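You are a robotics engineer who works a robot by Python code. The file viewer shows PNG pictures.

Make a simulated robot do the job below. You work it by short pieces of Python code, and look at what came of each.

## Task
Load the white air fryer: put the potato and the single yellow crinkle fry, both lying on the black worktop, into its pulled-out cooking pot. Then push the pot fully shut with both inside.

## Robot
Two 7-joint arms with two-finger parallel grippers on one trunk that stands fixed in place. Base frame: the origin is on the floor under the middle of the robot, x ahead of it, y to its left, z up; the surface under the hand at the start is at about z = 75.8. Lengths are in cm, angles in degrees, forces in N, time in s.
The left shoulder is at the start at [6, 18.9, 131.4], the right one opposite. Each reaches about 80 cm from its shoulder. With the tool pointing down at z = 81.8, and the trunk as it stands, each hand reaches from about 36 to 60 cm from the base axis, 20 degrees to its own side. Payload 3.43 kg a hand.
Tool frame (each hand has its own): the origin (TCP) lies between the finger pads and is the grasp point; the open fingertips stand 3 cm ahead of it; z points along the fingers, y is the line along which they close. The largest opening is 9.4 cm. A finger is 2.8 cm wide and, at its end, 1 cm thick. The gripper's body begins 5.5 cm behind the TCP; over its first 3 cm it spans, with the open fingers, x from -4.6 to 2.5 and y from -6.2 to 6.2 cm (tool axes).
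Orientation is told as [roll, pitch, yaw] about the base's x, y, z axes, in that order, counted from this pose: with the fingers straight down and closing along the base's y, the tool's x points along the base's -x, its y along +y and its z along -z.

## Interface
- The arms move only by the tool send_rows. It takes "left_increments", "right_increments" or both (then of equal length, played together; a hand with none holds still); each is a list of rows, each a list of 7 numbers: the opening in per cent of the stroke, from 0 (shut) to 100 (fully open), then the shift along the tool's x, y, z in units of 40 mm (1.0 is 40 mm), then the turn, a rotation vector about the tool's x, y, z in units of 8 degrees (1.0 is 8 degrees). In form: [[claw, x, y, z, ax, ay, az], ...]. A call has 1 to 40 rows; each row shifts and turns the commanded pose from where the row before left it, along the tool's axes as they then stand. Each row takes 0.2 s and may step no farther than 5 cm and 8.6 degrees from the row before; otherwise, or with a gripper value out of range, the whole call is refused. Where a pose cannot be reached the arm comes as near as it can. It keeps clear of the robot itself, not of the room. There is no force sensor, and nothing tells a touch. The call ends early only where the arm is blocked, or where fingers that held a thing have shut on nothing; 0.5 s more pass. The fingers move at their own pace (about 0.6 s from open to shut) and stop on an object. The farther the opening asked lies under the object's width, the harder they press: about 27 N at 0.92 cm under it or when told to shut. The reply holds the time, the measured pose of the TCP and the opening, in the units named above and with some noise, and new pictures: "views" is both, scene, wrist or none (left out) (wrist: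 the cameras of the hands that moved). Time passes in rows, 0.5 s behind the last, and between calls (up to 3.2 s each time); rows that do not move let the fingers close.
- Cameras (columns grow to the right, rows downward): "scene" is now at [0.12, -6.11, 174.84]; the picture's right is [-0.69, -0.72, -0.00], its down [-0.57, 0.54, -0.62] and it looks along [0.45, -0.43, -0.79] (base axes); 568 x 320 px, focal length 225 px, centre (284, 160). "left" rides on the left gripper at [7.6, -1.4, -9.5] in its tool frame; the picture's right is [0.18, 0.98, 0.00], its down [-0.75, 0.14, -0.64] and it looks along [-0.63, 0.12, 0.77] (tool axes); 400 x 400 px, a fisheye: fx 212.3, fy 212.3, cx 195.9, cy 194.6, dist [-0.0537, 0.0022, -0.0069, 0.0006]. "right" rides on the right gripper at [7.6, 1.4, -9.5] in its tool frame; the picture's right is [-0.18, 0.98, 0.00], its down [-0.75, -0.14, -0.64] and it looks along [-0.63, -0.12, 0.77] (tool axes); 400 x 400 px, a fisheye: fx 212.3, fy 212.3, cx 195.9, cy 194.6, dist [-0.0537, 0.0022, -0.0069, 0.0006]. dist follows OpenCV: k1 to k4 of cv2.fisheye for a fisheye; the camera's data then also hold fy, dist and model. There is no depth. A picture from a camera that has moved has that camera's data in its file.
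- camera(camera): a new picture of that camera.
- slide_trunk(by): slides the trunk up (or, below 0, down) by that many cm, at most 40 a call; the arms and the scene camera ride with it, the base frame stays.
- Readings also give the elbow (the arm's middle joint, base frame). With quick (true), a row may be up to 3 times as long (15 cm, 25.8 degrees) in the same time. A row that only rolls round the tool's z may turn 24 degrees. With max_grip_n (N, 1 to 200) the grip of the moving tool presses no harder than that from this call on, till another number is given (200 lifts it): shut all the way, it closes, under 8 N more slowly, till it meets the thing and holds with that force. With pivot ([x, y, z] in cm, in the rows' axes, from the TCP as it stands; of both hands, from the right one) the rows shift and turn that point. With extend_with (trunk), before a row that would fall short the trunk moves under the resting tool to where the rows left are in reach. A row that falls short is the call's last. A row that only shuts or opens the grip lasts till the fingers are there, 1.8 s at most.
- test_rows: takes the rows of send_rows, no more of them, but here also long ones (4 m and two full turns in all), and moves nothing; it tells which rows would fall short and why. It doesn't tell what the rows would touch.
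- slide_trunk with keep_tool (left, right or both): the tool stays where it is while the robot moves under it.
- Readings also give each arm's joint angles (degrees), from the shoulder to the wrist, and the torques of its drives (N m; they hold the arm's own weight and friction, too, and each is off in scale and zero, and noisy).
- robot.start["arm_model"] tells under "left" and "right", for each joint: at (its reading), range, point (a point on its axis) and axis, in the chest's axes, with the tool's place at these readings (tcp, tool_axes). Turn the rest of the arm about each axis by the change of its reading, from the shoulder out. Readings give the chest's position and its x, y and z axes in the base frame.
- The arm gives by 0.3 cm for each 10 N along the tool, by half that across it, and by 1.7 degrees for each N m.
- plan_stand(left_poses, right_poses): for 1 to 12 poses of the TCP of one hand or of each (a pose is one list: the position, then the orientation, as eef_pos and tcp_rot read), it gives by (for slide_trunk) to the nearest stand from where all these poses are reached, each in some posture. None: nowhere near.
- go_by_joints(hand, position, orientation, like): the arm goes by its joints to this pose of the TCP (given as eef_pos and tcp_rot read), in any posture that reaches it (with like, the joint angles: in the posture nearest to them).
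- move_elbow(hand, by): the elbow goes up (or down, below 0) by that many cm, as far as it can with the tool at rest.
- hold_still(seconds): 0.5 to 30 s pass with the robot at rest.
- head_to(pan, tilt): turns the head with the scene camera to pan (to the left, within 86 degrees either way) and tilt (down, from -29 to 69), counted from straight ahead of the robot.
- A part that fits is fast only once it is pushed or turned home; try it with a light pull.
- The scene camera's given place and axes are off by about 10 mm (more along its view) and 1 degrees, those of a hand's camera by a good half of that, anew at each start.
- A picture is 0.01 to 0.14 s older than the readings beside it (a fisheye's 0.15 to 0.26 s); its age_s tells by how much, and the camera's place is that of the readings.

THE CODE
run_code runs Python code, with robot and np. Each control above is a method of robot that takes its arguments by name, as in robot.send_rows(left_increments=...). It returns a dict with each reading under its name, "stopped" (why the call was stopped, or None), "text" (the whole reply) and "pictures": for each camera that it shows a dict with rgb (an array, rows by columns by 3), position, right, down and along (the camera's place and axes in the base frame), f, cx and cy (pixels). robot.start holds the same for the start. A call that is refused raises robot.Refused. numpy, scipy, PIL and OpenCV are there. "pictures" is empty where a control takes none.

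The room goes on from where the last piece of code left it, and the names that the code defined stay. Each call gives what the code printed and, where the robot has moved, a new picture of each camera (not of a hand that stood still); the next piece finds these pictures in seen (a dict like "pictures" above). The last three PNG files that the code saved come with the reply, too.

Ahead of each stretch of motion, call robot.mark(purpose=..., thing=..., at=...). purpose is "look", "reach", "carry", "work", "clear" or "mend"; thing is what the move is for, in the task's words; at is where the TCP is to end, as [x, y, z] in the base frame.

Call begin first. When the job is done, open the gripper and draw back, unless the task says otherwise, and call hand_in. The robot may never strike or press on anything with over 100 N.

Request:
begin()

```text
The code runs in /workdir/runs/start0.
time: 0.0
left_eef_pos: [28.65, -1.96, 122.71]
left_tcp_rot: [0.0, 0.0, -0.1]
left_width: 9.39
left_joint angles: [-42.4, 10.6, 4.1, 124.8, 0.0, 40.5, 42.4]
left_joint torques: [0.16, -8.89, -5.55, -3.84, -0.01, -0.06, -0.02]
left_elbow: [13.54, 11.89, 161.59]
right_eef_pos: [6.75, -54.76, 114.21]
right_tcp_rot: [0.1, 0.1, -0.1]
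right_width: 9.4
right_joint angles: [88.8, 21.0, 19.3, 108.3, 0.0, 31.4, -88.8]
right_joint torques: [0.01, -10.96, -8.43, -3.06, 0.0, -0.11, -0.01]
right_elbow: [6.54, -37.64, 155.87]
trunk travel left (down, up): [-88.6, 10.4]
chest position: [0.06, -0.26, 131.37]
chest axes: [[1.0, -0.0004, -0.0001], [0.0004, 1.0, 0.0016], [0.0001, -0.0016, 1.0]]
head pan, tilt: [-43.7, 51.9]
at 0 s; pictures: scene, right, left
```

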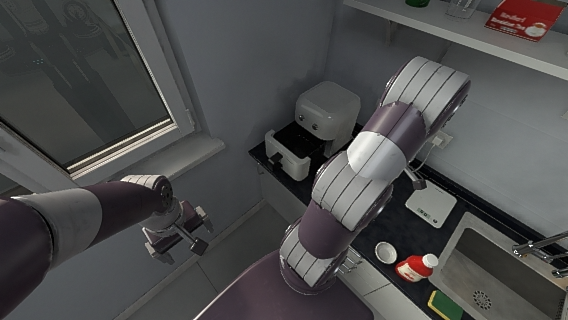

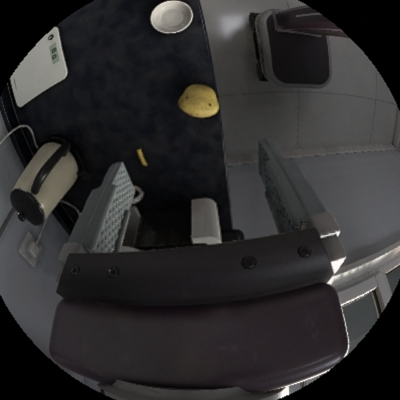

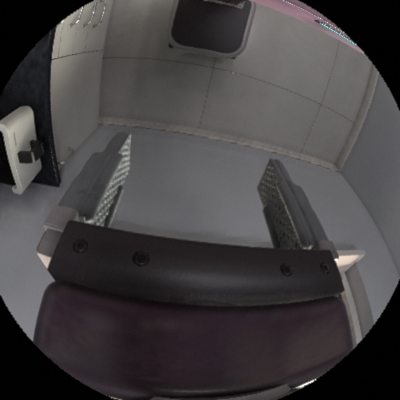

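```python
from PIL import Image
import cv2
s=robot.start
print(s.keys())
for k,p in s['pictures'].items():
    print(k,{a:b for a,b in p.items() if a!='rgb'})
    im=Image.fromarray(np.array(p['rgb'],dtype=np.uint8)); im.resize((im.width*3,im.height*3),Image.LANCZOS).save(f'{k}_0.png')
print(s['arm_model'])
print([m for m in dir(robot) if not m.startswith('_')])
```

```text
dict_keys(['stopped', 'text', 'time', 'left_eef_pos', 'left_tcp_rot', 'left_width', 'left_joint angles', 'left_joint torques', 'left_elbow', 'right_eef_pos', 'right_tcp_rot', 'right_width', 'right_joint angles', 'right_joint torques', 'right_elbow', 'trunk travel left (down, up)', 'chest position', 'chest axes', 'head pan, tilt', 'pictures', 'arm_model'])
scene {'position': array([ 1.2000e-01, -6.1100e+00,  1.7484e+02]), 'right': array([-0.6909, -0.723 , -0.0011]), 'down': array([-0.569 ,  0.5446, -0.6161]), 'along': array([ 0.446 , -0.4251, -0.7876]), 'f': 225.0, 'cx': 284.0, 'cy': 160.0, 'age_s': 0.096}
right {'position': array([ -0.91, -53.25, 123.89]), 'right': array([1.855e-01, 9.827e-01, 1.000e-04]), 'down': array([ 0.7536, -0.1422,  0.6418]), 'along': array([ 0.6307, -0.119 , -0.7668]), 'f': 212.3, 'cx': 195.9, 'cy': 194.6, 'fy': 212.3, 'dist': array([-0.0537,  0.0022, -0.0069,  0.0006]), 'model': 'fisheye', 'age_s': 0.183}
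left {'position': array([ 20.9 ,  -3.35, 132.26]), 'right': array([-1.835e-01,  9.831e-01,  8.000e-04]), 'down': array([0.7532, 0.14  , 0.6427]), 'along': array([ 0.6317,  0.1186, -0.7661]), 'f': 212.3, 'cx': 195.9, 'cy': 194.6, 'fy': 212.3, 'dist': array([-0.0537,  0.0022, -0.0069,  0.0006]), 'model': 'fisheye', 'age_s': 0.208}
{'left': {'at': [-42.41, 10.6, 4.1, 124.79, 0.02, 40.49, 42.37], 'range': [[-129.0, 129.0], [-18.0, 155.0], [-26.0, 95.0], [2.0, 147.0], [-164.0, 164.0], [-115.0, 55.0], [-172.0, 172.0]], 'point': [[5.99, 19.08, -9.99], [5.99, 19.09, 0.01], [8.14, 17.15, 15.62], [13.59, 12.19, 30.1], [19.69, 6.61, 25.79], [28.51, -1.47, 11.82], [28.51, -1.48, 4.82]], 'axis': [[-0.0001, 0.0016, 1.0], [0.6745, 0.7383, -0.0011], [0.6745, 0.7383, -0.0011], [0.6745, 0.7383, -0.0011], [-0.4798, 0.4394, 0.7594], [0.6742, 0.7385, -0.0014], [-0.0003, 0.0021, 1.0]], 'slides': [False, False, False, False, False, False, False], 'tcp': [28.52, -1.51, -8.68], 'tool_axes': [[-1.0, 0.0004, -0.0003], [0.0004, 1.0, -0.0021], [0.0003, -0.0021, -1.0]]}, 'right': {'at': [88.81, 20.96, 19.26, 108.31, -0.01, 31.43, -88.8], 'range': [[-129.0, 129.0], [-18.0, 155.0], [-26.0, 95.0], [2.0, 147.0], [-164.0, 164.0], [-115.0, 55.0], [-172.0, 172.0]], 'point': [[5.99, -18.69, -9.93], [5.99, -18.67, 0.07], [6.1, -24.33, 14.9], [6.37, -37.21, 24.81], [6.53, -44.69, 19.25], [6.73, -54.32, 3.57], [6.73, -54.33, -3.43]], 'axis': [[0.0001, -0.0016, -1.0], [0.9998, 0.0208, 0.0001], [0.9998, 0.0208, 0.0001], [0.9998, 0.0208, 0.0001], [0.011, -0.5231, -0.8522], [0.9998, 0.021, 0.0], [0.0, -0.0021, -1.0]], 'slides': [False, False, False, False, False, False, False], 'tcp': [6.73, -54.36, -16.93], 'tool_axes': [[-1.0, -0.0001, 0.0], [-0.0001, 1.0, -0.0021], [0.0, -0.0021, -1.0]]}}
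['Refused', 'start']
at 0 s; pictures: scene_0.png, right_0.png, left_0.png
```

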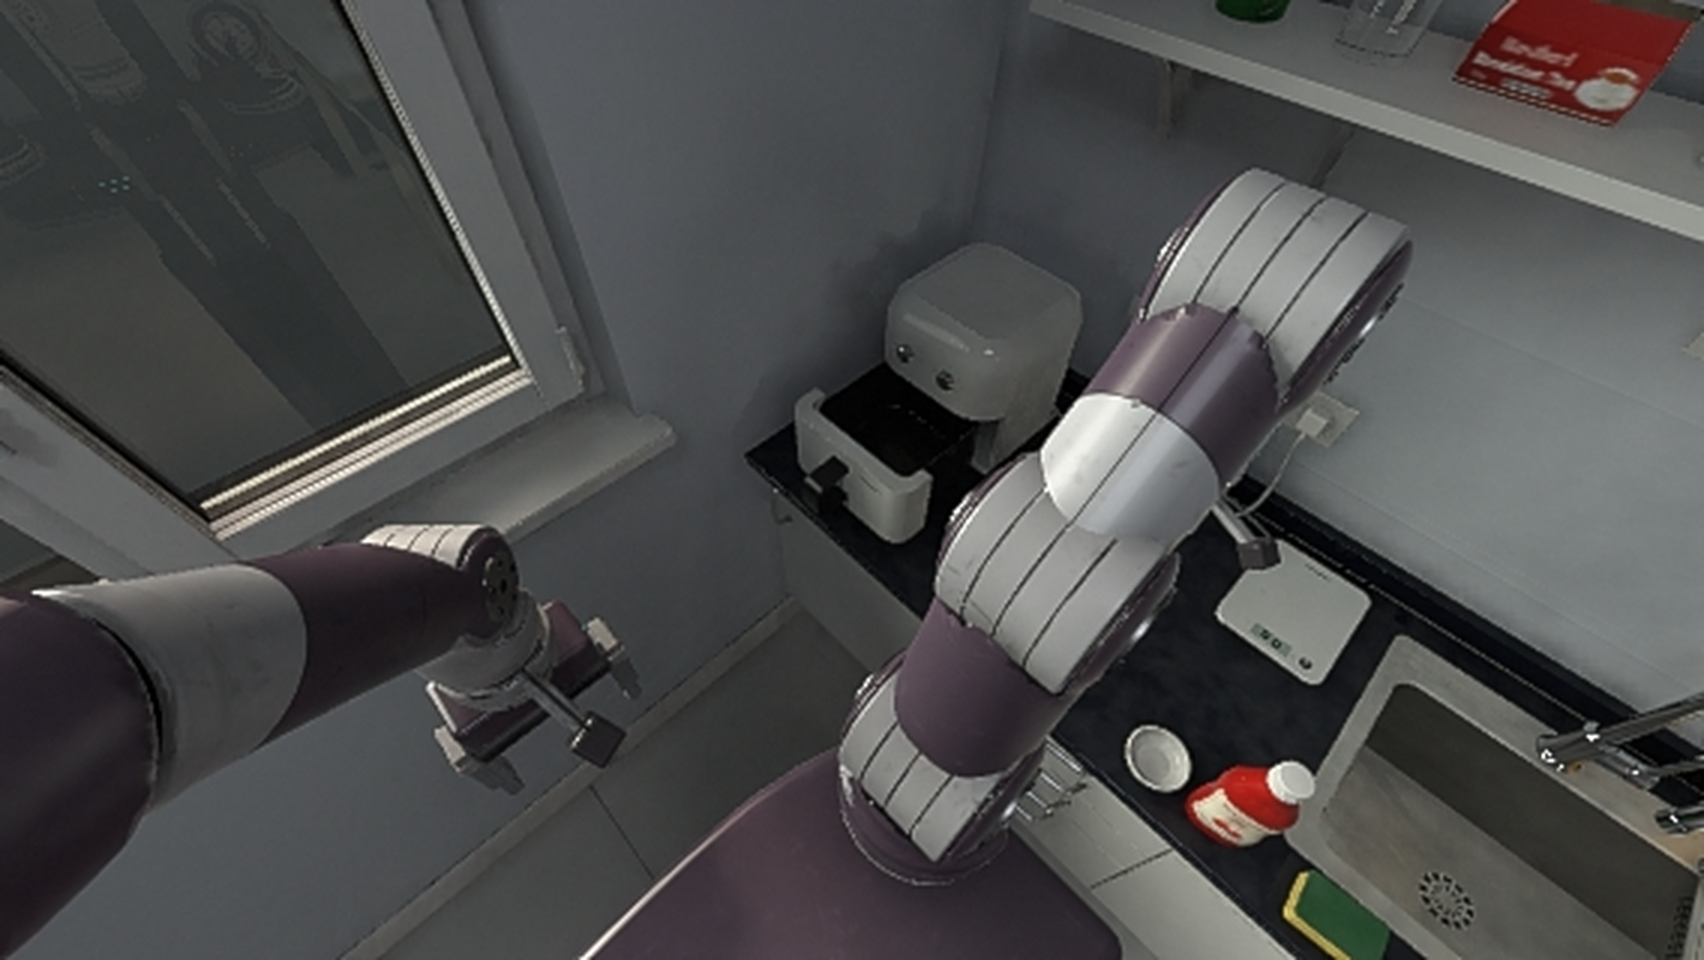

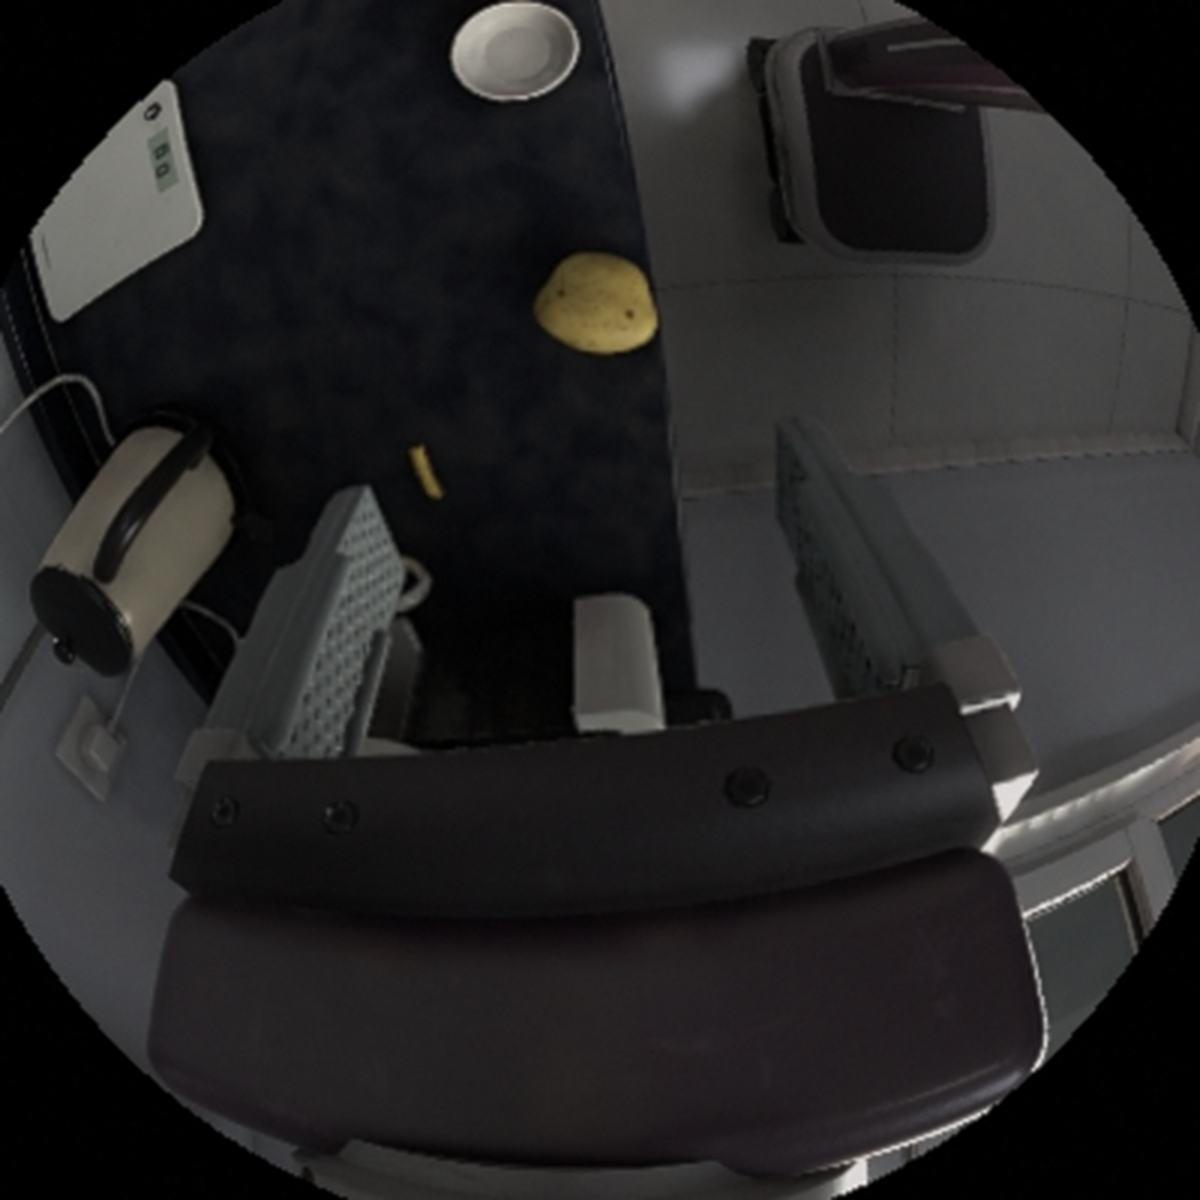

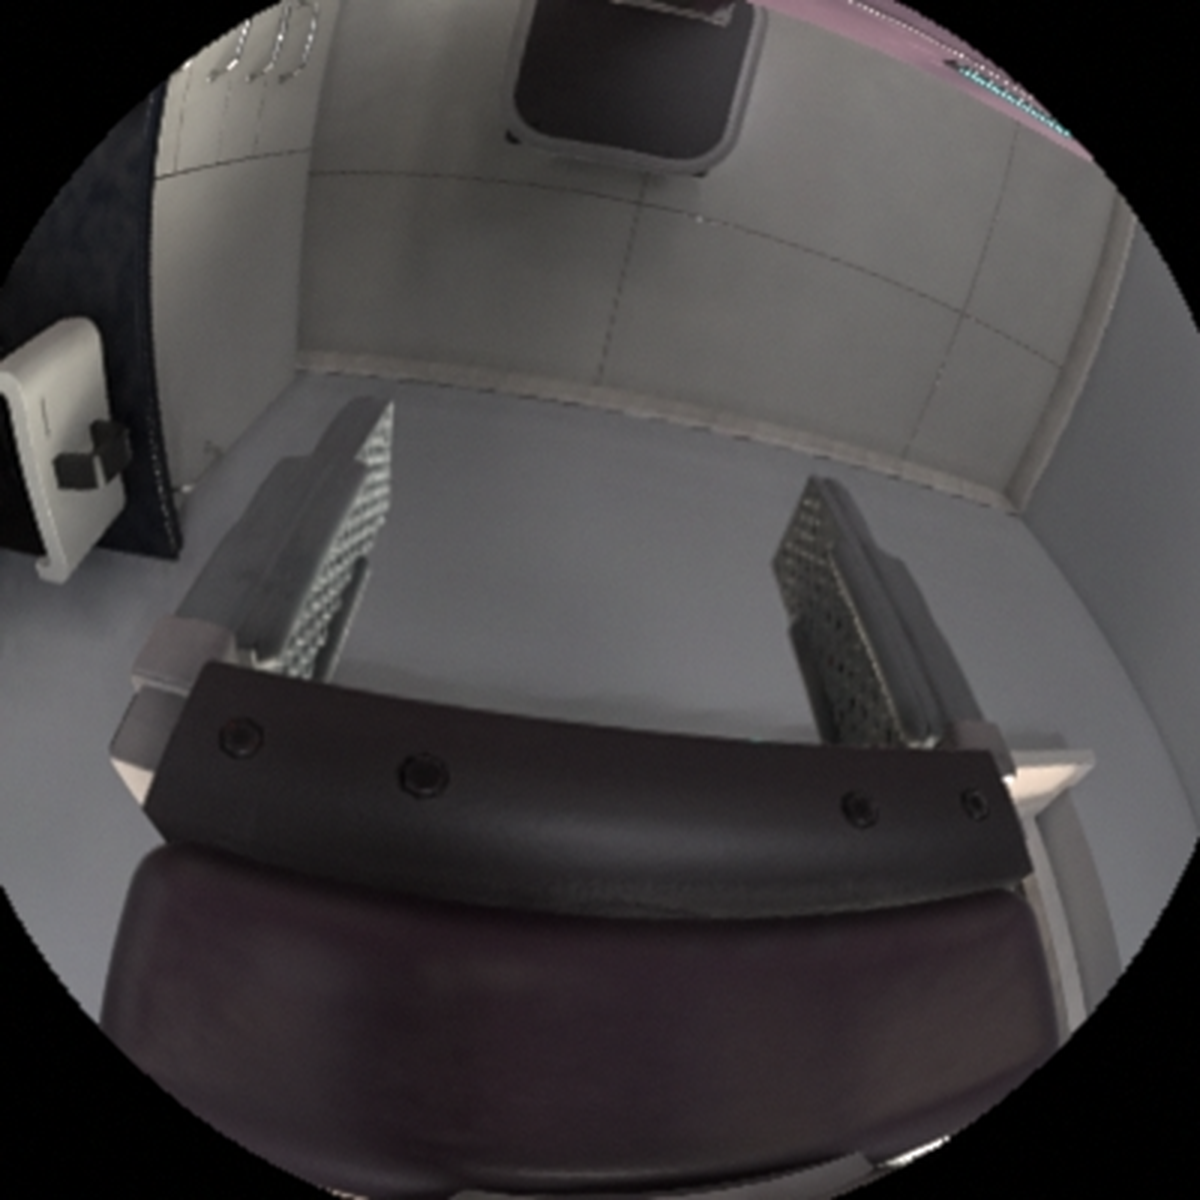

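```python
from scipy.spatial.transform import Rotation as Rot
def ray(p,u,v):
    if p.get('model')=='fisheye':
        K=np.array([[p['f'],0,p['cx']],[0,p['fy'],p['cy']],[0,0,1.]])
        x=(u-p['cx'])/p['f'];y=(v-p['cy'])/p['fy'];rd=np.hypot(x,y)
        k=p['dist'];th=rd
        for _ in range(30):
            f=th*(1+k[0]*th**2+k[1]*th**4+k[2]*th**6+k[3]*th**8)-rd
            df=1+3*k[0]*th**2+5*k[1]*th**4+7*k[2]*th**6+9*k[3]*th**8
            th-=f/df
        d=np.array([np.sin(th)*x/max(rd,1e-9),np.sin(th)*y/max(rd,1e-9),np.cos(th)])
    else:
        d=np.array([(u-p['cx'])/p['f'],(v-p['cy'])/p['f'],1.])
    w=d[0]*np.array(p['right'])+d[1]*np.array(p['down'])+d[2]*np.array(p['along'])
    return np.array(p['position']),w/np.linalg.norm(w)
def onz(p,u,v,z):
    o,d=ray(p,u,v);return o+d*(z-o[2])/d[2]
def onax(p,u,v,ax,val):
    o,d=ray(p,u,v);return o+d*(val-o[ax])/d[ax]
def proj(p,X):
    d=np.array(X,float)-p['position'];c=np.array([d@p['right'],d@p['down'],d@p['along']])
    if p.get('model')=='fisheye':
        r=np.hypot(c[0],c[1]);th=np.arctan2(r,c[2]);k=p['dist']
        rd=th*(1+k[0]*th**2+k[1]*th**4+k[2]*th**6+k[3]*th**8)
        return np.array([p['cx']+p['f']*rd*c[0]/r,p['cy']+p['fy']*rd*c[1]/r])
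    return np.array([p['cx']+p['f']*c[0]/c[2],p['cy']+p['f']*c[1]/c[2]])
def tri(obs):
    A=np.zeros((3,3));b=np.zeros(3);rs=[ray(*o) for o in obs]
    for o,d in rs:
        M=np.eye(3)-np.outer(d,d);A+=M;b+=M@o
    X=np.linalg.solve(A,b)
    return X,[float(np.linalg.norm((np.eye(3)-np.outer(d,d))@(X-o))) for o,d in rs]
def crop(p,box,name,sc=8,gamma=1.0,pts=None,grid=10):
    from PIL import ImageDraw
    a=np.array(p['rgb']).astype(float)/255
    a=(a**gamma*255).astype(np.uint8)
    im=Image.fromarray(a).crop(box);im=im.resize((im.width*sc,im.height*sc),Image.BICUBIC)
    d=ImageDraw.Draw(im)
    if grid:
        for u in range(-(-box[0]//grid)*grid,box[2],grid):
            x=(u-box[0]+.5)*sc;d.line([(x,0),(x,8)],fill=(0,255,255));d.text((x+2,8),str(u),fill=(0,255,255))
        for v in range(-(-box[1]//grid)*grid,box[3],grid):
            y=(v-box[1]+.5)*sc;d.line([(0,y),(8,y)],fill=(0,255,255));d.text((10,y-4),str(v),fill=(0,255,255))
    if pts is not None:
        for X in pts:
            u,v=proj(p,X);x=(u-box[0]+.5)*sc;y=(v-box[1]+.5)*sc
            d.ellipse([x-2,y-2,x+2,y+2],fill=(255,0,0))
    im.save(name)
np.set_printoptions(precision=2,suppress=True)
P0=s['pictures']
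def avg(cam,n=6):
    ps=[robot.camera(camera=cam)['pictures'][cam] for _ in range(n)]
    q=dict(ps[-1]);q['rgb']=np.mean([np.array(p['rgb'],float) for p in ps],0)
    return q
S0=avg('scene');R0=avg('right');L0=avg('left')
crop(S0,(235,70,375,200),'a.png',8,0.6)
crop(R0,(90,60,270,260),'b.png',6,0.6)
crop(L0,(0,90,90,210),'c.png',9,0.6)
print('potato',onz(R0,199,101,78.5),'fry',onz(R0,139,149,76.5),onz(R0,145,165,76.5))
print('edge',onz(R0,200,0,75.8),onz(R0,223,130,75.8),onz(R0,231,220,75.8))
print('edge scene',onz(S0,249,152,75.8),onz(S0,300,200,75.8),onz(S0,400,290,75.8))
print('edge left',onz(L0,59,185,75.8),onz(L0,50,100,75.8),onz(L0,54,30,75.8))
print('bowl',tri([(S0,386,252.5),(R0,171.3,16.7)]))
```

```text
potato [ 10.66 -54.75  78.5 ] fry [ 20.35 -72.13  76.5 ] [ 25.38 -72.09  76.5 ]
edge [-13.93 -49.91  75.8 ] [ 19.69 -50.41  75.8 ] [ 51.7  -51.24  75.8 ]
edge scene [ 74.34 -49.06  75.8 ] [ 32.76 -48.02  75.8 ] [-20.56 -47.94  75.8 ]
edge left [ 72.54 -49.37  75.8 ] [ 37.26 -47.57  75.8 ] [ 12.29 -47.89  75.8 ]
bowl (array([-10.05, -56.58,  75.87]), [0.5733829037222657, 0.5733829037222657])
at 0 s; pictures: a.png, b.png, c.png
```

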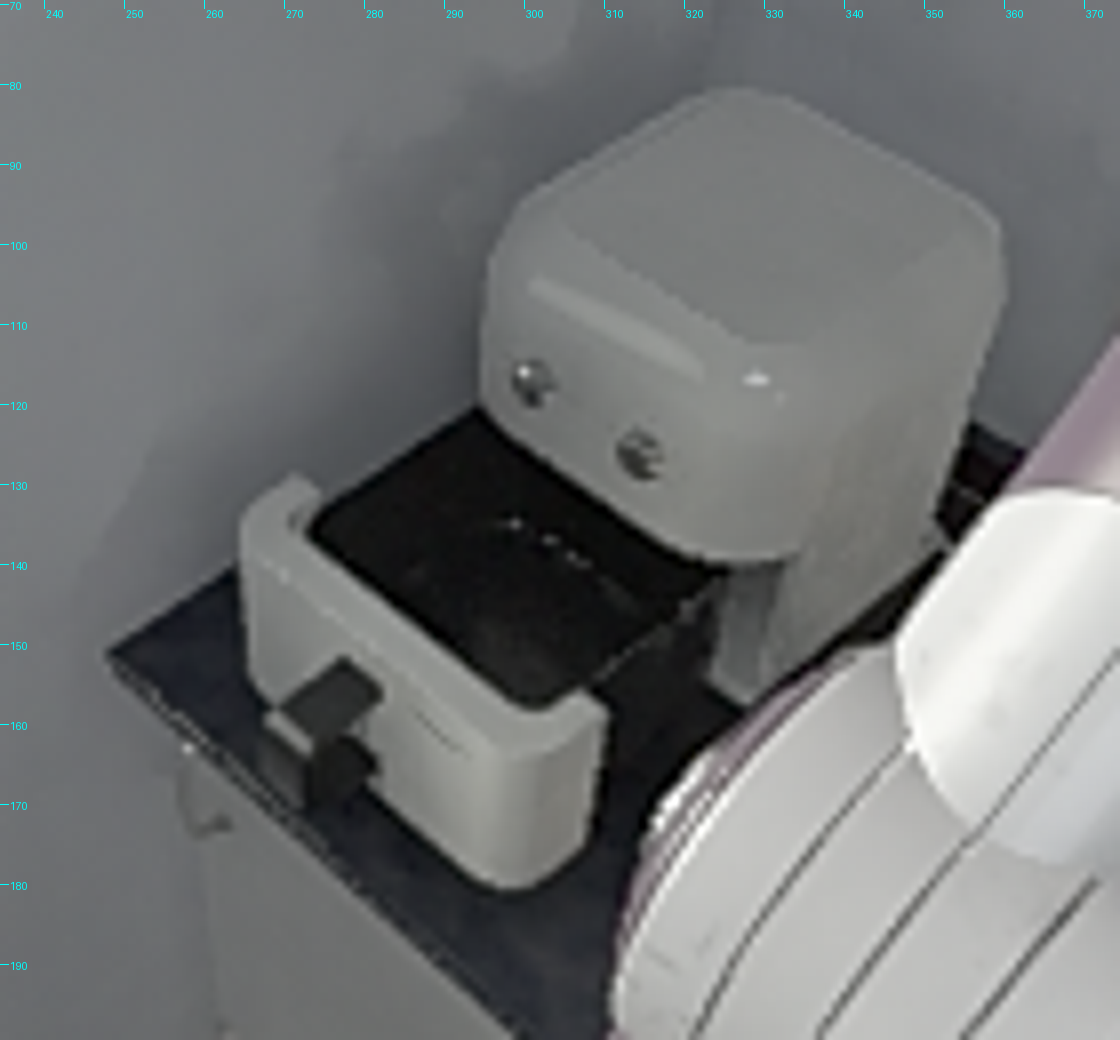

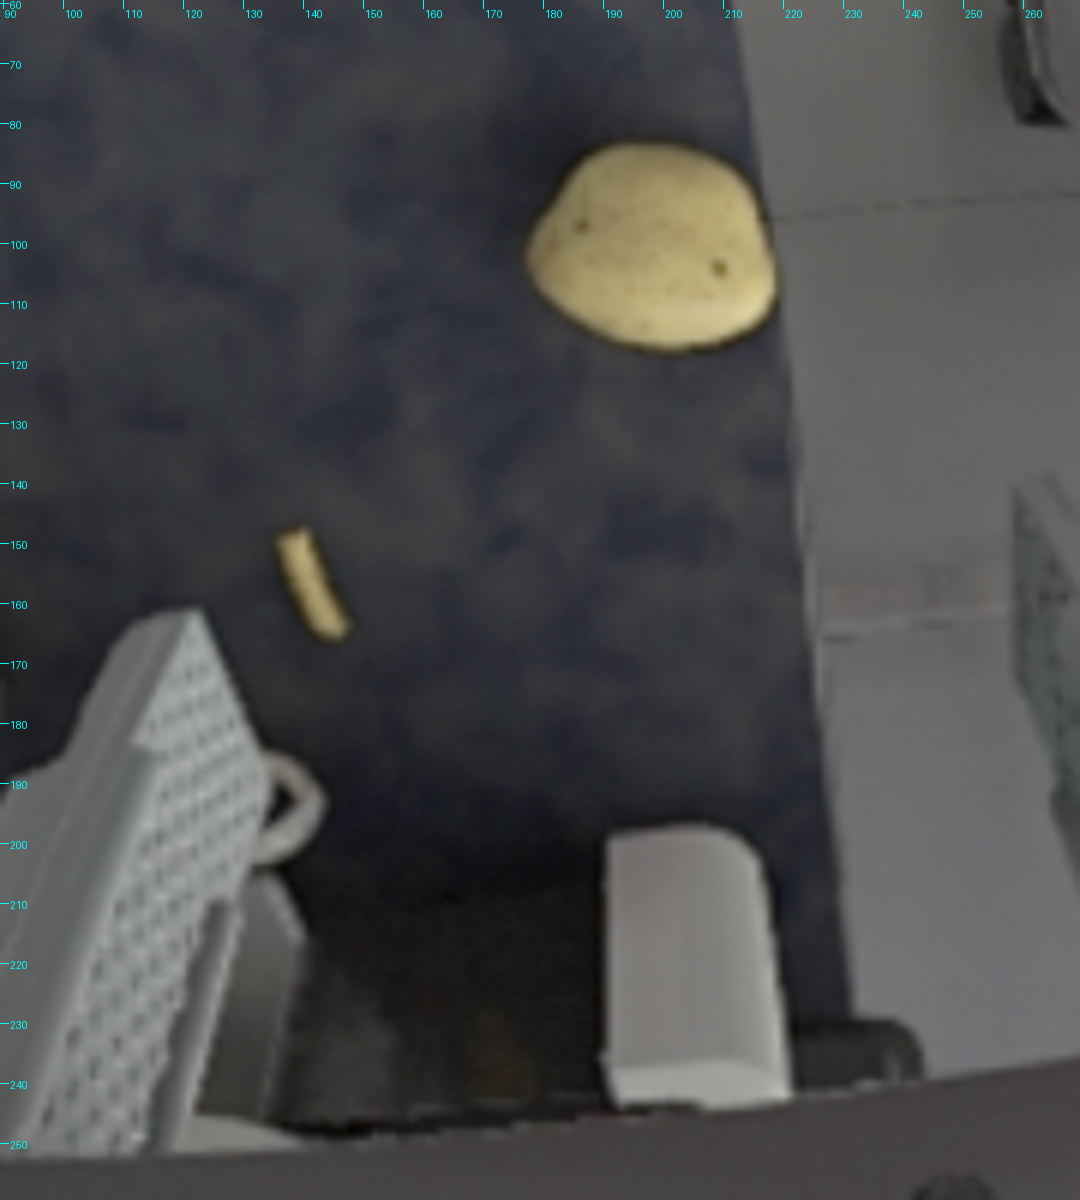

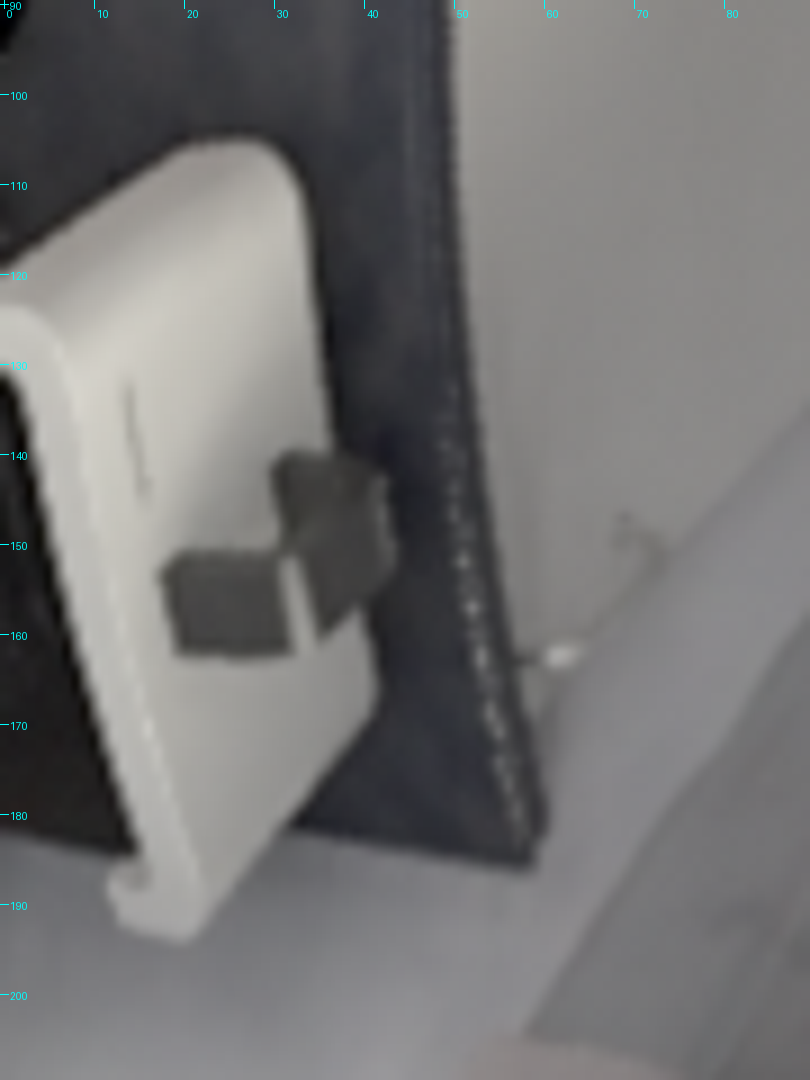

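```python
def ymask(p,box,thr=25):
    a=np.array(p['rgb'],float)
    sc=8
    b=cv2.resize(a[box[1]:box[3],box[0]:box[2]],None,fx=sc,fy=sc,interpolation=cv2.INTER_CUBIC)
    m=((b[...,0]+b[...,1])/2-b[...,2]>thr).astype(np.uint8)
    cs,_=cv2.findContours(m,cv2.RETR_EXTERNAL,cv2.CHAIN_APPROX_NONE)
    c=max(cs,key=cv2.contourArea)[:,0,:].astype(float)
    return (c+.5)/sc-.5+np.array(box[:2])
c=ymask(R0,(170,75,225,125),22)
for z in (78,79.5):
    W=np.array([onz(R0,u,v,z) for u,v in c[::4]])
    print(z,W.min(0),W.max(0),(W.min(0)+W.max(0))/2)
    print([(a,round(np.ptp(W[:,:2]@[np.cos(np.radians(a)),np.sin(np.radians(a))]),2)) for a in range(-90,90,10)])
c=ymask(R0,(130,140,155,172),22)
W=np.array([onz(R0,u,v,76.4) for u,v in c[::2]]);print(cv2.minAreaRect(W[:,:2].astype(np.float32)))
print('handle top root far',tri([(S0,277.5,151.5),(L0,19,162)]))
print('handle top root near',tri([(S0,282,155.5),(L0,17.5,152.5)]))
print('handle top tip far',tri([(S0,268,159),(L0,33.5,162)]))
print('handle top tip near',tri([(S0,273,163),(L0,31.5,151.5)]))
print('handle bot tip near',tri([(S0,272.5,170),(L0,42,143)]))
print('front far top end',tri([(S0,271.5,128.7),(L0,13,192)]))
print('front near top end',tri([(S0,310.5,158.5),(R0,190,236)]))
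print('front near bottom end',tri([(S0,307.8,175),(R0,190.5,199)]))
print('body near bottom',tri([(S0,328,157.5),(R0,133,205)]))
for z in (89,90,91):
    print(z,[onz(S0,u,v,z) for u,v in [(273,136),(301,158),(323,143),(294,120),(308,154),(296,123),(320,138)]])
```

```text
78 [  6.7  -59.29  78.  ] [ 14.94 -50.58  78.  ] [ 10.82 -54.93  78.  ]
[(-90, np.float64(8.71)), (-80, np.float64(8.5)), (-70, np.float64(8.45)), (-60, np.float64(8.31)), (-50, np.float64(8.15)), (-40, np.float64(7.97)), (-30, np.float64(7.89)), (-20, np.float64(7.85)), (-10, np.float64(8.04)), (0, np.float64(8.23)), (10, np.float64(8.49)), (20, np.float64(8.7)), (30, np.float64(8.88)), (40, np.float64(8.89)), (50, np.float64(8.9)), (60, np.float64(9.03)), (70, np.float64(9.11)), (80, np.float64(8.98))]
79.5 [  6.46 -59.09  79.5 ] [ 14.42 -50.67  79.5 ] [ 10.44 -54.88  79.5 ]
[(-90, np.float64(8.42)), (-80, np.float64(8.22)), (-70, np.float64(8.18)), (-60, np.float64(8.04)), (-50, np.float64(7.88)), (-40, np.float64(7.71)), (-30, np.float64(7.63)), (-20, np.float64(7.6)), (-10, np.float64(7.78)), (0, np.float64(7.96)), (10, np.float64(8.21)), (20, np.float64(8.41)), (30, np.float64(8.59)), (40, np.float64(8.6)), (50, np.float64(8.61)), (60, np.float64(8.74)), (70, np.float64(8.81)), (80, np.float64(8.69))]
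((22.871868133544922, -72.30017852783203), (5.4393768310546875, 1.639888882637024), 2.847792148590088)
handle top root far (array([ 51.99, -51.98,  92.18]), [0.726276332680468, 0.7262763326804497])
handle top root near (array([ 48.84, -51.96,  91.86]), [0.769781068247431, 0.76978106824743])
handle top tip far (array([ 52.85, -46.59,  90.29]), [0.7632541399442291, 0.7632541399442522])
handle top tip near (array([ 49.44, -46.75,  90.05]), [0.8587818039200708, 0.8587818039200792])
handle bot tip near (array([ 49.55, -46.22,  84.69]), [0.8905912074220543, 0.8905912074220442])
front far top end (array([ 63.86, -59.12,  94.07]), [0.9229906473679939, 0.9229906473680027])
front near top end (array([ 40.44, -62.41,  89.48]), [0.2883930028928184, 0.2883930028928199])
front near bottom end (array([ 40.87, -62.68,  74.52]), [0.26354346540927737, 0.2635434654092645])
body near bottom (array([ 42.84, -83.41,  70.67]), [0.7830914897169681, 0.7830914897169652])
89 [array([ 64.39, -59.37,  89.  ]), array([ 43.89, -59.29,  89.  ]), array([ 42.88, -74.62,  89.  ]), array([ 65.49, -76.24,  89.  ]), array([ 43.24, -63.62,  89.  ]), array([ 62.99, -75.3 ,  89.  ]), array([ 46.26, -76.2 ,  89.  ])]
90 [array([ 63.64, -58.75,  90.  ]), array([ 43.38, -58.67,  90.  ]), array([ 42.38, -73.82,  90.  ]), array([ 64.73, -75.43,  90.  ]), array([ 42.74, -62.95,  90.  ]), array([ 62.26, -74.49,  90.  ]), array([ 45.73, -75.38,  90.  ])]
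91 [array([ 62.9 , -58.13,  91.  ]), array([ 42.87, -58.05,  91.  ]), array([ 41.88, -73.02,  91.  ]), array([ 63.97, -74.61,  91.  ]), array([ 42.24, -62.28,  91.  ]), array([ 61.53, -73.69,  91.  ]), array([ 45.19, -74.57,  91.  ])]
at 0 s; pictures: none, as the robot has not moved
```

```python
RB=np.diag([-1.,1,-1])
def R_of(rpy): return Rot.from_euler('xyz',rpy,degrees=True).as_matrix()@RB
def rpy_of(R): return Rot.from_matrix(R@RB).as_euler('xyz',degrees=True)
def R_tilt(yaw,tilt,az):
    # fingers lean by tilt toward azimuth az
    a=np.radians(az);ax=np.array([np.sin(a),-np.cos(a),0])
    return Rot.from_rotvec(ax*np.radians(tilt)).as_matrix()@R_of([0,0,yaw])
def pose(p,R): return [float(x) for x in list(p)+list(rpy_of(R))]
print(R_tilt(105,25,-46))
poses=[pose([10.5,-54.9,80],R_of([0,0,68])),pose([14,-55,96],R_tilt(72,5,-70)),pose([52,-66,99],R_tilt(105,28,-46)),pose([52,-66,83],R_tilt(105,25,-46)),
pose([22.9,-72.3,79],R_tilt(3,8,-72)),pose([51,-42,88],R_tilt(90,60,-90)),pose([51,-64,88],R_tilt(90,60,-90))]
print(robot.plan_stand(right_poses=poses)['text'])
```

```text
[[ 0.2  -0.93  0.29]
 [-0.91 -0.29 -0.3 ]
 [ 0.37 -0.2  -0.91]]
by: None
at 0 s; pictures: scene
```

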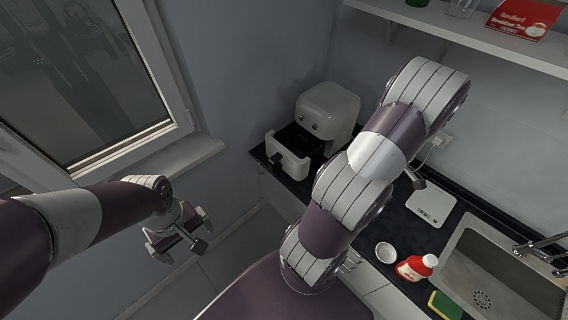

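```python
from scipy.optimize import least_squares
M=s['arm_model']['right']
AT=np.array(M['at']);RG=np.array(M['range']);PT=np.array(M['point']);AX=np.array(M['axis']);AX/=np.linalg.norm(AX,axis=1)[:,None]
CA=np.array(s['chest axes']).T
def fk(q,cz,allp=False):
    R=np.eye(3);t=np.zeros(3);pts=[]
    for i in range(7):
        pts.append(R@PT[i]+t)
        Ri=Rot.from_rotvec(AX[i]*np.radians(q[i]-AT[i])).as_matrix()
        t=R@(PT[i]-Ri@PT[i])+t;R=R@Ri
    c=np.array([0.06,-0.26,cz])
    p=CA@(R@np.array(M['tcp'])+t)+c;Rt=CA@R@np.array(M['tool_axes']).T
    if allp: return p,Rt,np.array([CA@x+c for x in pts])
    return p,Rt
def ik(p,R,cz,q0):
    q0=np.clip(q0,RG[:,0]+1.1,RG[:,1]-1.1)
    def f(q):
        a,b=fk(q,cz);return np.r_[a-p,Rot.from_matrix(b@R.T).as_rotvec()*30,(q-q0)*0.001]
    r=least_squares(f,q0,bounds=(RG[:,0]+1,RG[:,1]-1))
    return r.x,np.linalg.norm(r.fun[:6])
print(fk(AT,131.37))
for ps in poses: print(np.array(ps),robot.plan_stand(right_poses=[ps])['text'])
for cz in (116,112,108,104):
    q=AT.copy();print(cz)
    for ps in poses:
        q,e=ik(np.array(ps[:3]),R_of(ps[3:]),cz,q);print('  ',q.round(0),round(e,2))
```

```text
(array([  6.77, -54.6 , 114.35]), array([[-1.,  0., -0.],
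       [ 0.,  1., -0.],
       [ 0., -0., -1.]]))
[ 10.5 -54.9  80.    0.    0.   68. ] by: 0.0
[ 14.   -55.    96.    -3.08   3.94  71.89] by: 0.0
[ 52.   -66.    99.   -14.45  24.24 101.88] by: -10.0
[ 52.   -66.    83.   -12.74  21.69 102.55] by: None
[ 22.9  -72.3   79.    -7.73  -2.06   3.14] by: -30.0
[ 51. -42.  88.  -0.  60.  90.] by: -20.0
[ 51. -64.  88.  -0.  60.  90.] by: -30.0
116
   [  83.   49.   28.   93.   -0.   10. -151.] 0.0
   [  78.   24.   22.  108.    2.   21. -152.] 0.0
   [  46.   66.   -0.   51.   -0.   36. -150.] 0.0
   [  46.   94.   -5.   30.   -0.   36. -150.] 0.0
   [ 72.  81.   4.  51.   0.  36. -76.] 0.0
   [  9.  77. -12.  94. -86.  54. -25.] 2.75
   [ 31.  92. -17.  63. -90.  48. -50.] 0.0
112
   [  83.   42.   27.   98.   -0.   13. -151.] 0.0
   [  78.   19.   19.  109.    1.   28. -151.] 0.0
   [  46.   63.   -1.   50.   -0.   40. -150.] 0.0
   [  46.   84.   -2.   37.   -0.   35. -150.] 0.0
   [ 72.  74.   6.  55.   0.  37. -76.] 0.0
   [  9.  70. -12.  98. -85.  54. -27.] 2.83
   [ 31.  85. -17.  69. -90.  48. -51.] 0.0
108
   [  83.   36.   26.  101.   -0.   17. -151.] 0.0
   [  78.   15.   16.  109.    1.   34. -151.] 0.0
   [  46.   61.   -3.   48.   -0.   46. -150.] 0.0
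   [  46.   77.   -0.   41.   -0.   36. -150.] 0.0
   [ 72.  67.   7.  58.   0.  39. -76.] 0.0
   [  9.  64. -12. 102. -84.  54. -31.] 2.98
   [ 31.  79. -16.  73. -88.  48. -53.] 0.0
104
   [  83.   30.   23.  104.   -0.   22. -151.] 0.0
   [  78.   12.   13.  108.    1.   42. -151.] 0.0
   [  46.   61.   -6.   44.   -0.   53. -151.] 0.0
   [  46.   72.    1.   43.   -0.   39. -150.] 0.0
   [ 72.  62.   7.  60.   0.  42. -76.] 0.0
   [  9.  58. -12. 104. -82.  54. -35.] 3.21
   [ 31.  74. -16.  76. -85.  48. -57.] 0.0
at 0 s; pictures: scene
```

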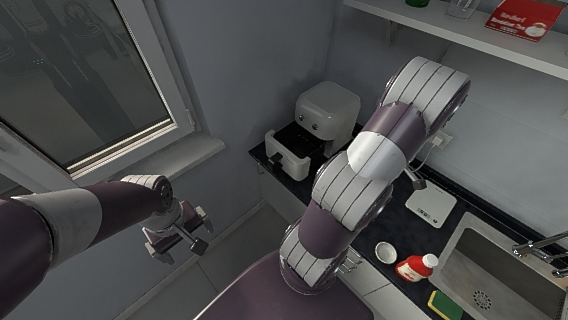

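```python
for xy in ([52,-66],[50,-65],[51,-66]):
    for t in (20,25,30,35):
        ps=pose(xy+[83],R_tilt(105,t,-46))
        print(xy,t,robot.plan_stand(right_poses=[ps])['text'])
for t in (0,5,10,15):
    print('fry',t,robot.plan_stand(right_poses=[pose([22.9,-72.3,79],R_tilt(3,t,-72))])['text'])
for t in (0,):
    for z in (80,90,100):
        print('potato',z,robot.plan_stand(right_poses=[pose([10.5,-54.9,z],R_tilt(68,t,-72)),pose([22.9,-72.3,79],R_tilt(3,8,-72))])['text'])
print(np.linalg.norm(np.diff(PT,axis=0),axis=1),np.linalg.norm(PT[5]-PT[3]))
def rowto(p0,R0_,p1,R1,g=100):
    return [float(g)]+list(R0_.T@(np.array(p1)-p0)/4)+list(Rot.from_matrix(R0_.T@R1).as_rotvec(degrees=True)/8)
r=robot.test_rows(right_increments=[[float(x) for x in rowto(np.array(s['right_eef_pos']),R_of(s['right_tcp_rot']),[52,-66,83+23],R_tilt(105,25,-46))]])
print(r['text'])
```

```text
[52, -66] 20 by: None
[52, -66] 25 by: None
[52, -66] 30 by: -30.0
[52, -66] 35 by: -30.0
[50, -65] 20 by: None
[50, -65] 25 by: -30.0
[50, -65] 30 by: -30.0
[50, -65] 35 by: -30.0
[51, -66] 20 by: None
[51, -66] 25 by: None
[51, -66] 30 by: -30.0
[51, -66] 35 by: -30.0
fry 0 by: None
fry 5 by: -30.0
fry 10 by: -30.0
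fry 15 by: -30.0
potato 80 by: -30.0
potato 90 by: -30.0
potato 100 by: -20.0
[10.   15.87 16.25  9.32 18.4   7.  ] 27.27671717784235
every row is in reach
at 0 s; pictures: scene
```

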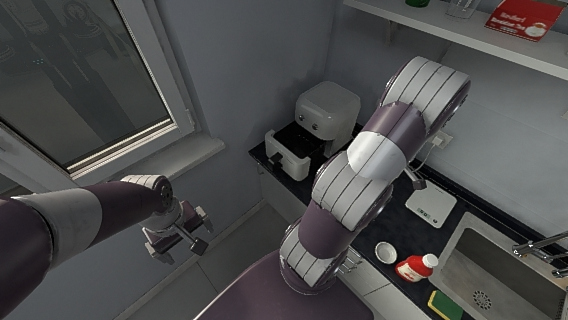

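```python
S0=avg('scene',12)
q=dict(S0);q['rgb']=np.clip(S0['rgb']*5,0,255)
crop(q,(255,105,345,190),'a.png',12,0.8)
q=dict(R0);q['rgb']=np.clip(R0['rgb']*4,0,255)
crop(q,(110,170,250,260),'b.png',8,0.8)
p0=np.array(s['right_eef_pos']);Rs=R_of(s['right_tcp_rot'])
for dz in (20,23,26):
  for t in (15,18,21,24):
    r=robot.test_rows(right_increments=[[float(x) for x in rowto(p0,Rs,[52,-66,82+dz],R_tilt(105,t,-46))]])
    print(dz,t,r['text'][:150])
  for t in (0,3):
    r=robot.test_rows(right_increments=[[float(x) for x in rowto(p0,Rs,[22.9,-72.3,79+dz],R_tilt(3,t,-72))]])
    print(dz,'fry',t,r['text'][:150])
```

```text
20 15 right hand would fall short: row 1 (row 1: joint 6 at its end (1 is at the shoulder); short by 2.4 cm and 5.0 degrees; no clear posture reaches the la
20 18 right hand would fall short: row 1 (row 1: joint 6 at its end (1 is at the shoulder); short by 1.0 cm and 2.0 degrees; no clear posture reaches the la
20 21 every row is in reach
20 24 every row is in reach
20 fry 0 every row is in reach
20 fry 3 every row is in reach
23 15 right hand would fall short: row 1 (row 1: joint 6 at its end (1 is at the shoulder); short by 2.2 cm and 5.0 degrees; no clear posture reaches the la
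23 18 right hand would fall short: row 1 (row 1: joint 6 at its end (1 is at the shoulder); short by 0.5 cm and 1.0 degrees; no clear posture reaches the la
23 21 every row is in reach
23 24 every row is in reach
23 fry 0 every row is in reach
23 fry 3 every row is in reach
26 15 right hand would fall short: row 1 (row 1: joint 6 at its end (1 is at the shoulder); short by 2.4 cm and 5.0 degrees; no clear posture reaches the la
26 18 every row is in reach
26 21 every row is in reach
26 24 every row is in reach
26 fry 0 every row is in reach
26 fry 3 every row is in reach
at 0 s; pictures: scene, a.png, b.png
```

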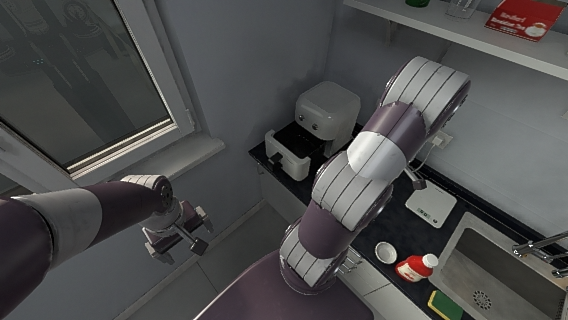

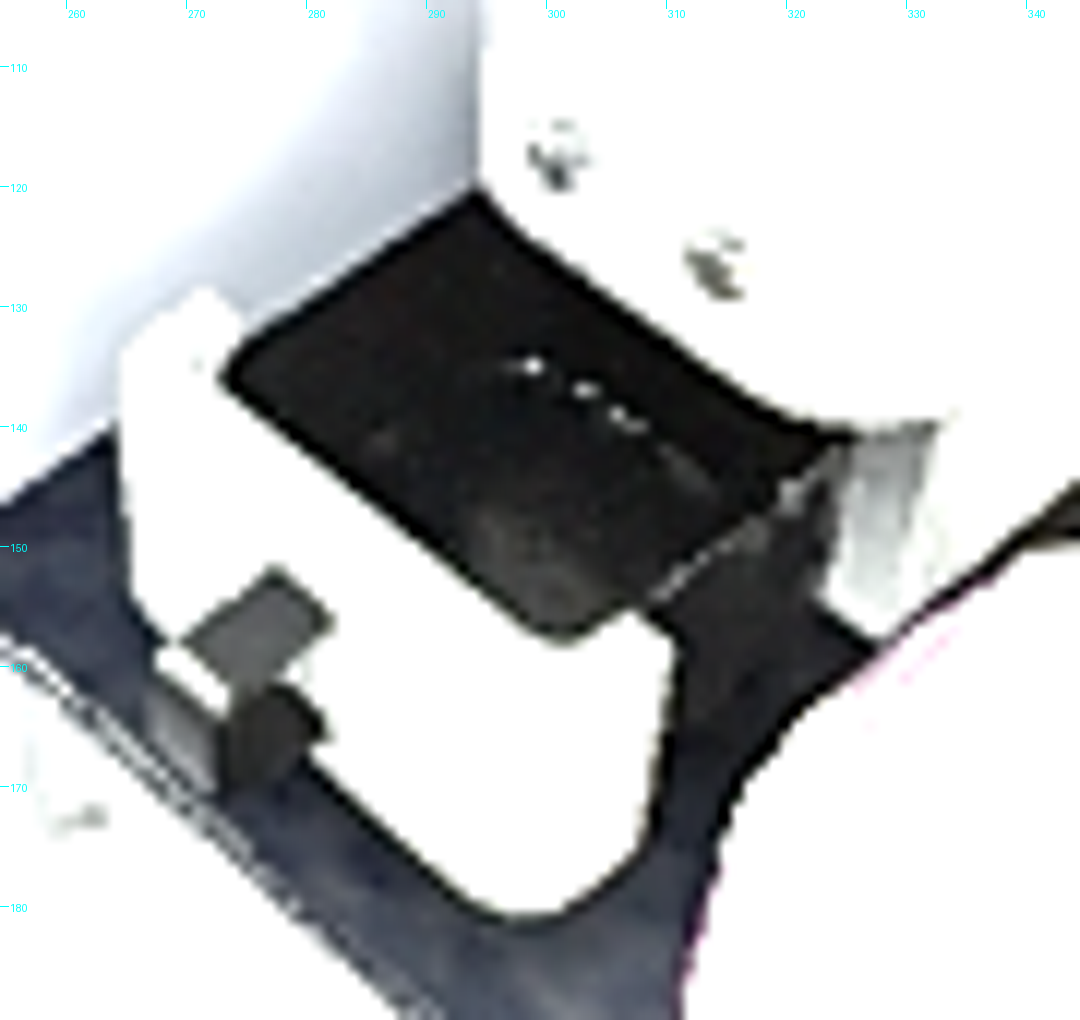

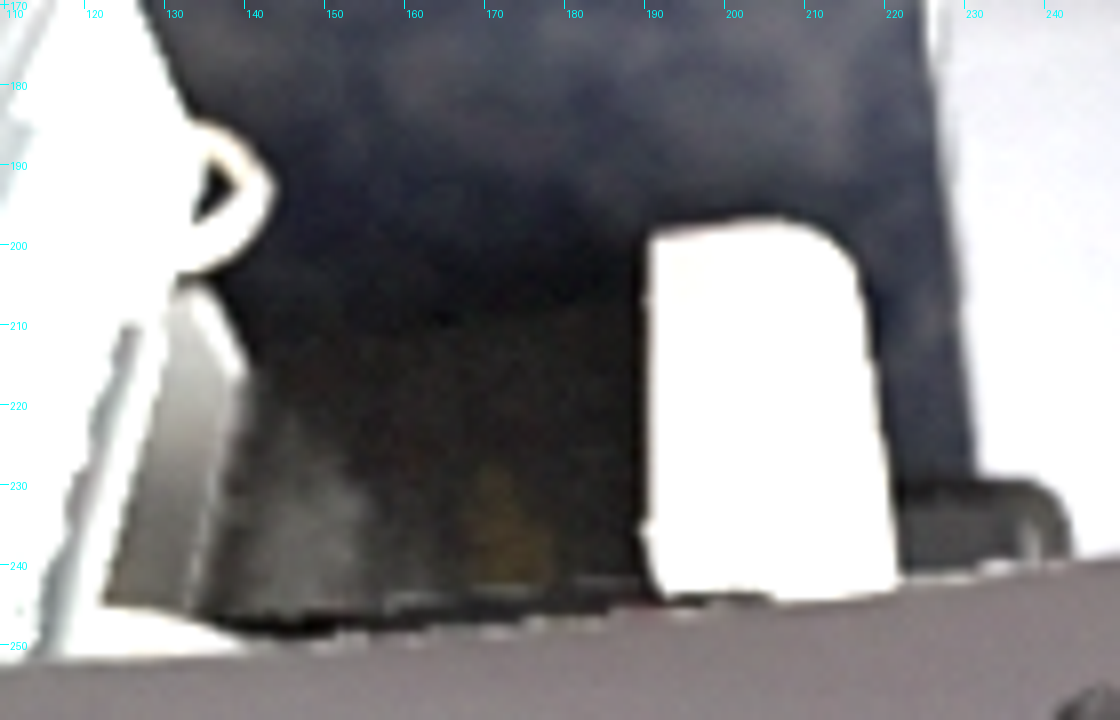

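```python
robot.mark(purpose="reach",thing="potato",at=[10.5,-54.9,80])
last=robot.slide_trunk(by=-22)
print(last['text'])
S1=avg('scene');R1=avg('right');L1=avg('left')
crop(R1,(0,0,400,400),'a.png',3,0.7,grid=20)
crop(S1,(230,40,380,180),'b.png',8,0.6)
crop(L1,(0,120,90,260),'c.png',8,0.6)
```

```text
time: 3.2
left_eef_pos: [28.51, -1.84, 100.8]
left_tcp_rot: [0.0, 0.0, -0.2]
left_width: 9.39
left_joint angles: [-42.5, 10.5, 4.2, 124.6, 0.0, 40.7, 42.5]
left_joint torques: [-0.02, -8.4, -5.18, -3.79, 0.02, -0.13, 0.01]
left_elbow: [13.69, 12.01, 139.47]
right_eef_pos: [6.71, -54.63, 92.25]
right_tcp_rot: [0.1, 0.1, -0.1]
right_width: 9.4
right_joint angles: [88.8, 20.9, 19.3, 108.2, 0.0, 31.7, -88.8]
right_joint torques: [-0.1, -10.6, -8.17, -3.15, -0.01, -0.18, -0.01]
right_elbow: [6.15, -37.27, 134.27]
trunk travel left (down, up): [-66.6, 32.4]
chest position: [-0.01, -0.08, 109.39]
chest axes: [[1.0, 0.0, -0.0001], [0.0, 1.0, 0.0017], [0.0001, -0.0017, 1.0]]
head pan, tilt: [-43.7, 51.9]
at 3 s; pictures: scene, right, left, a.png, b.png, c.png
```

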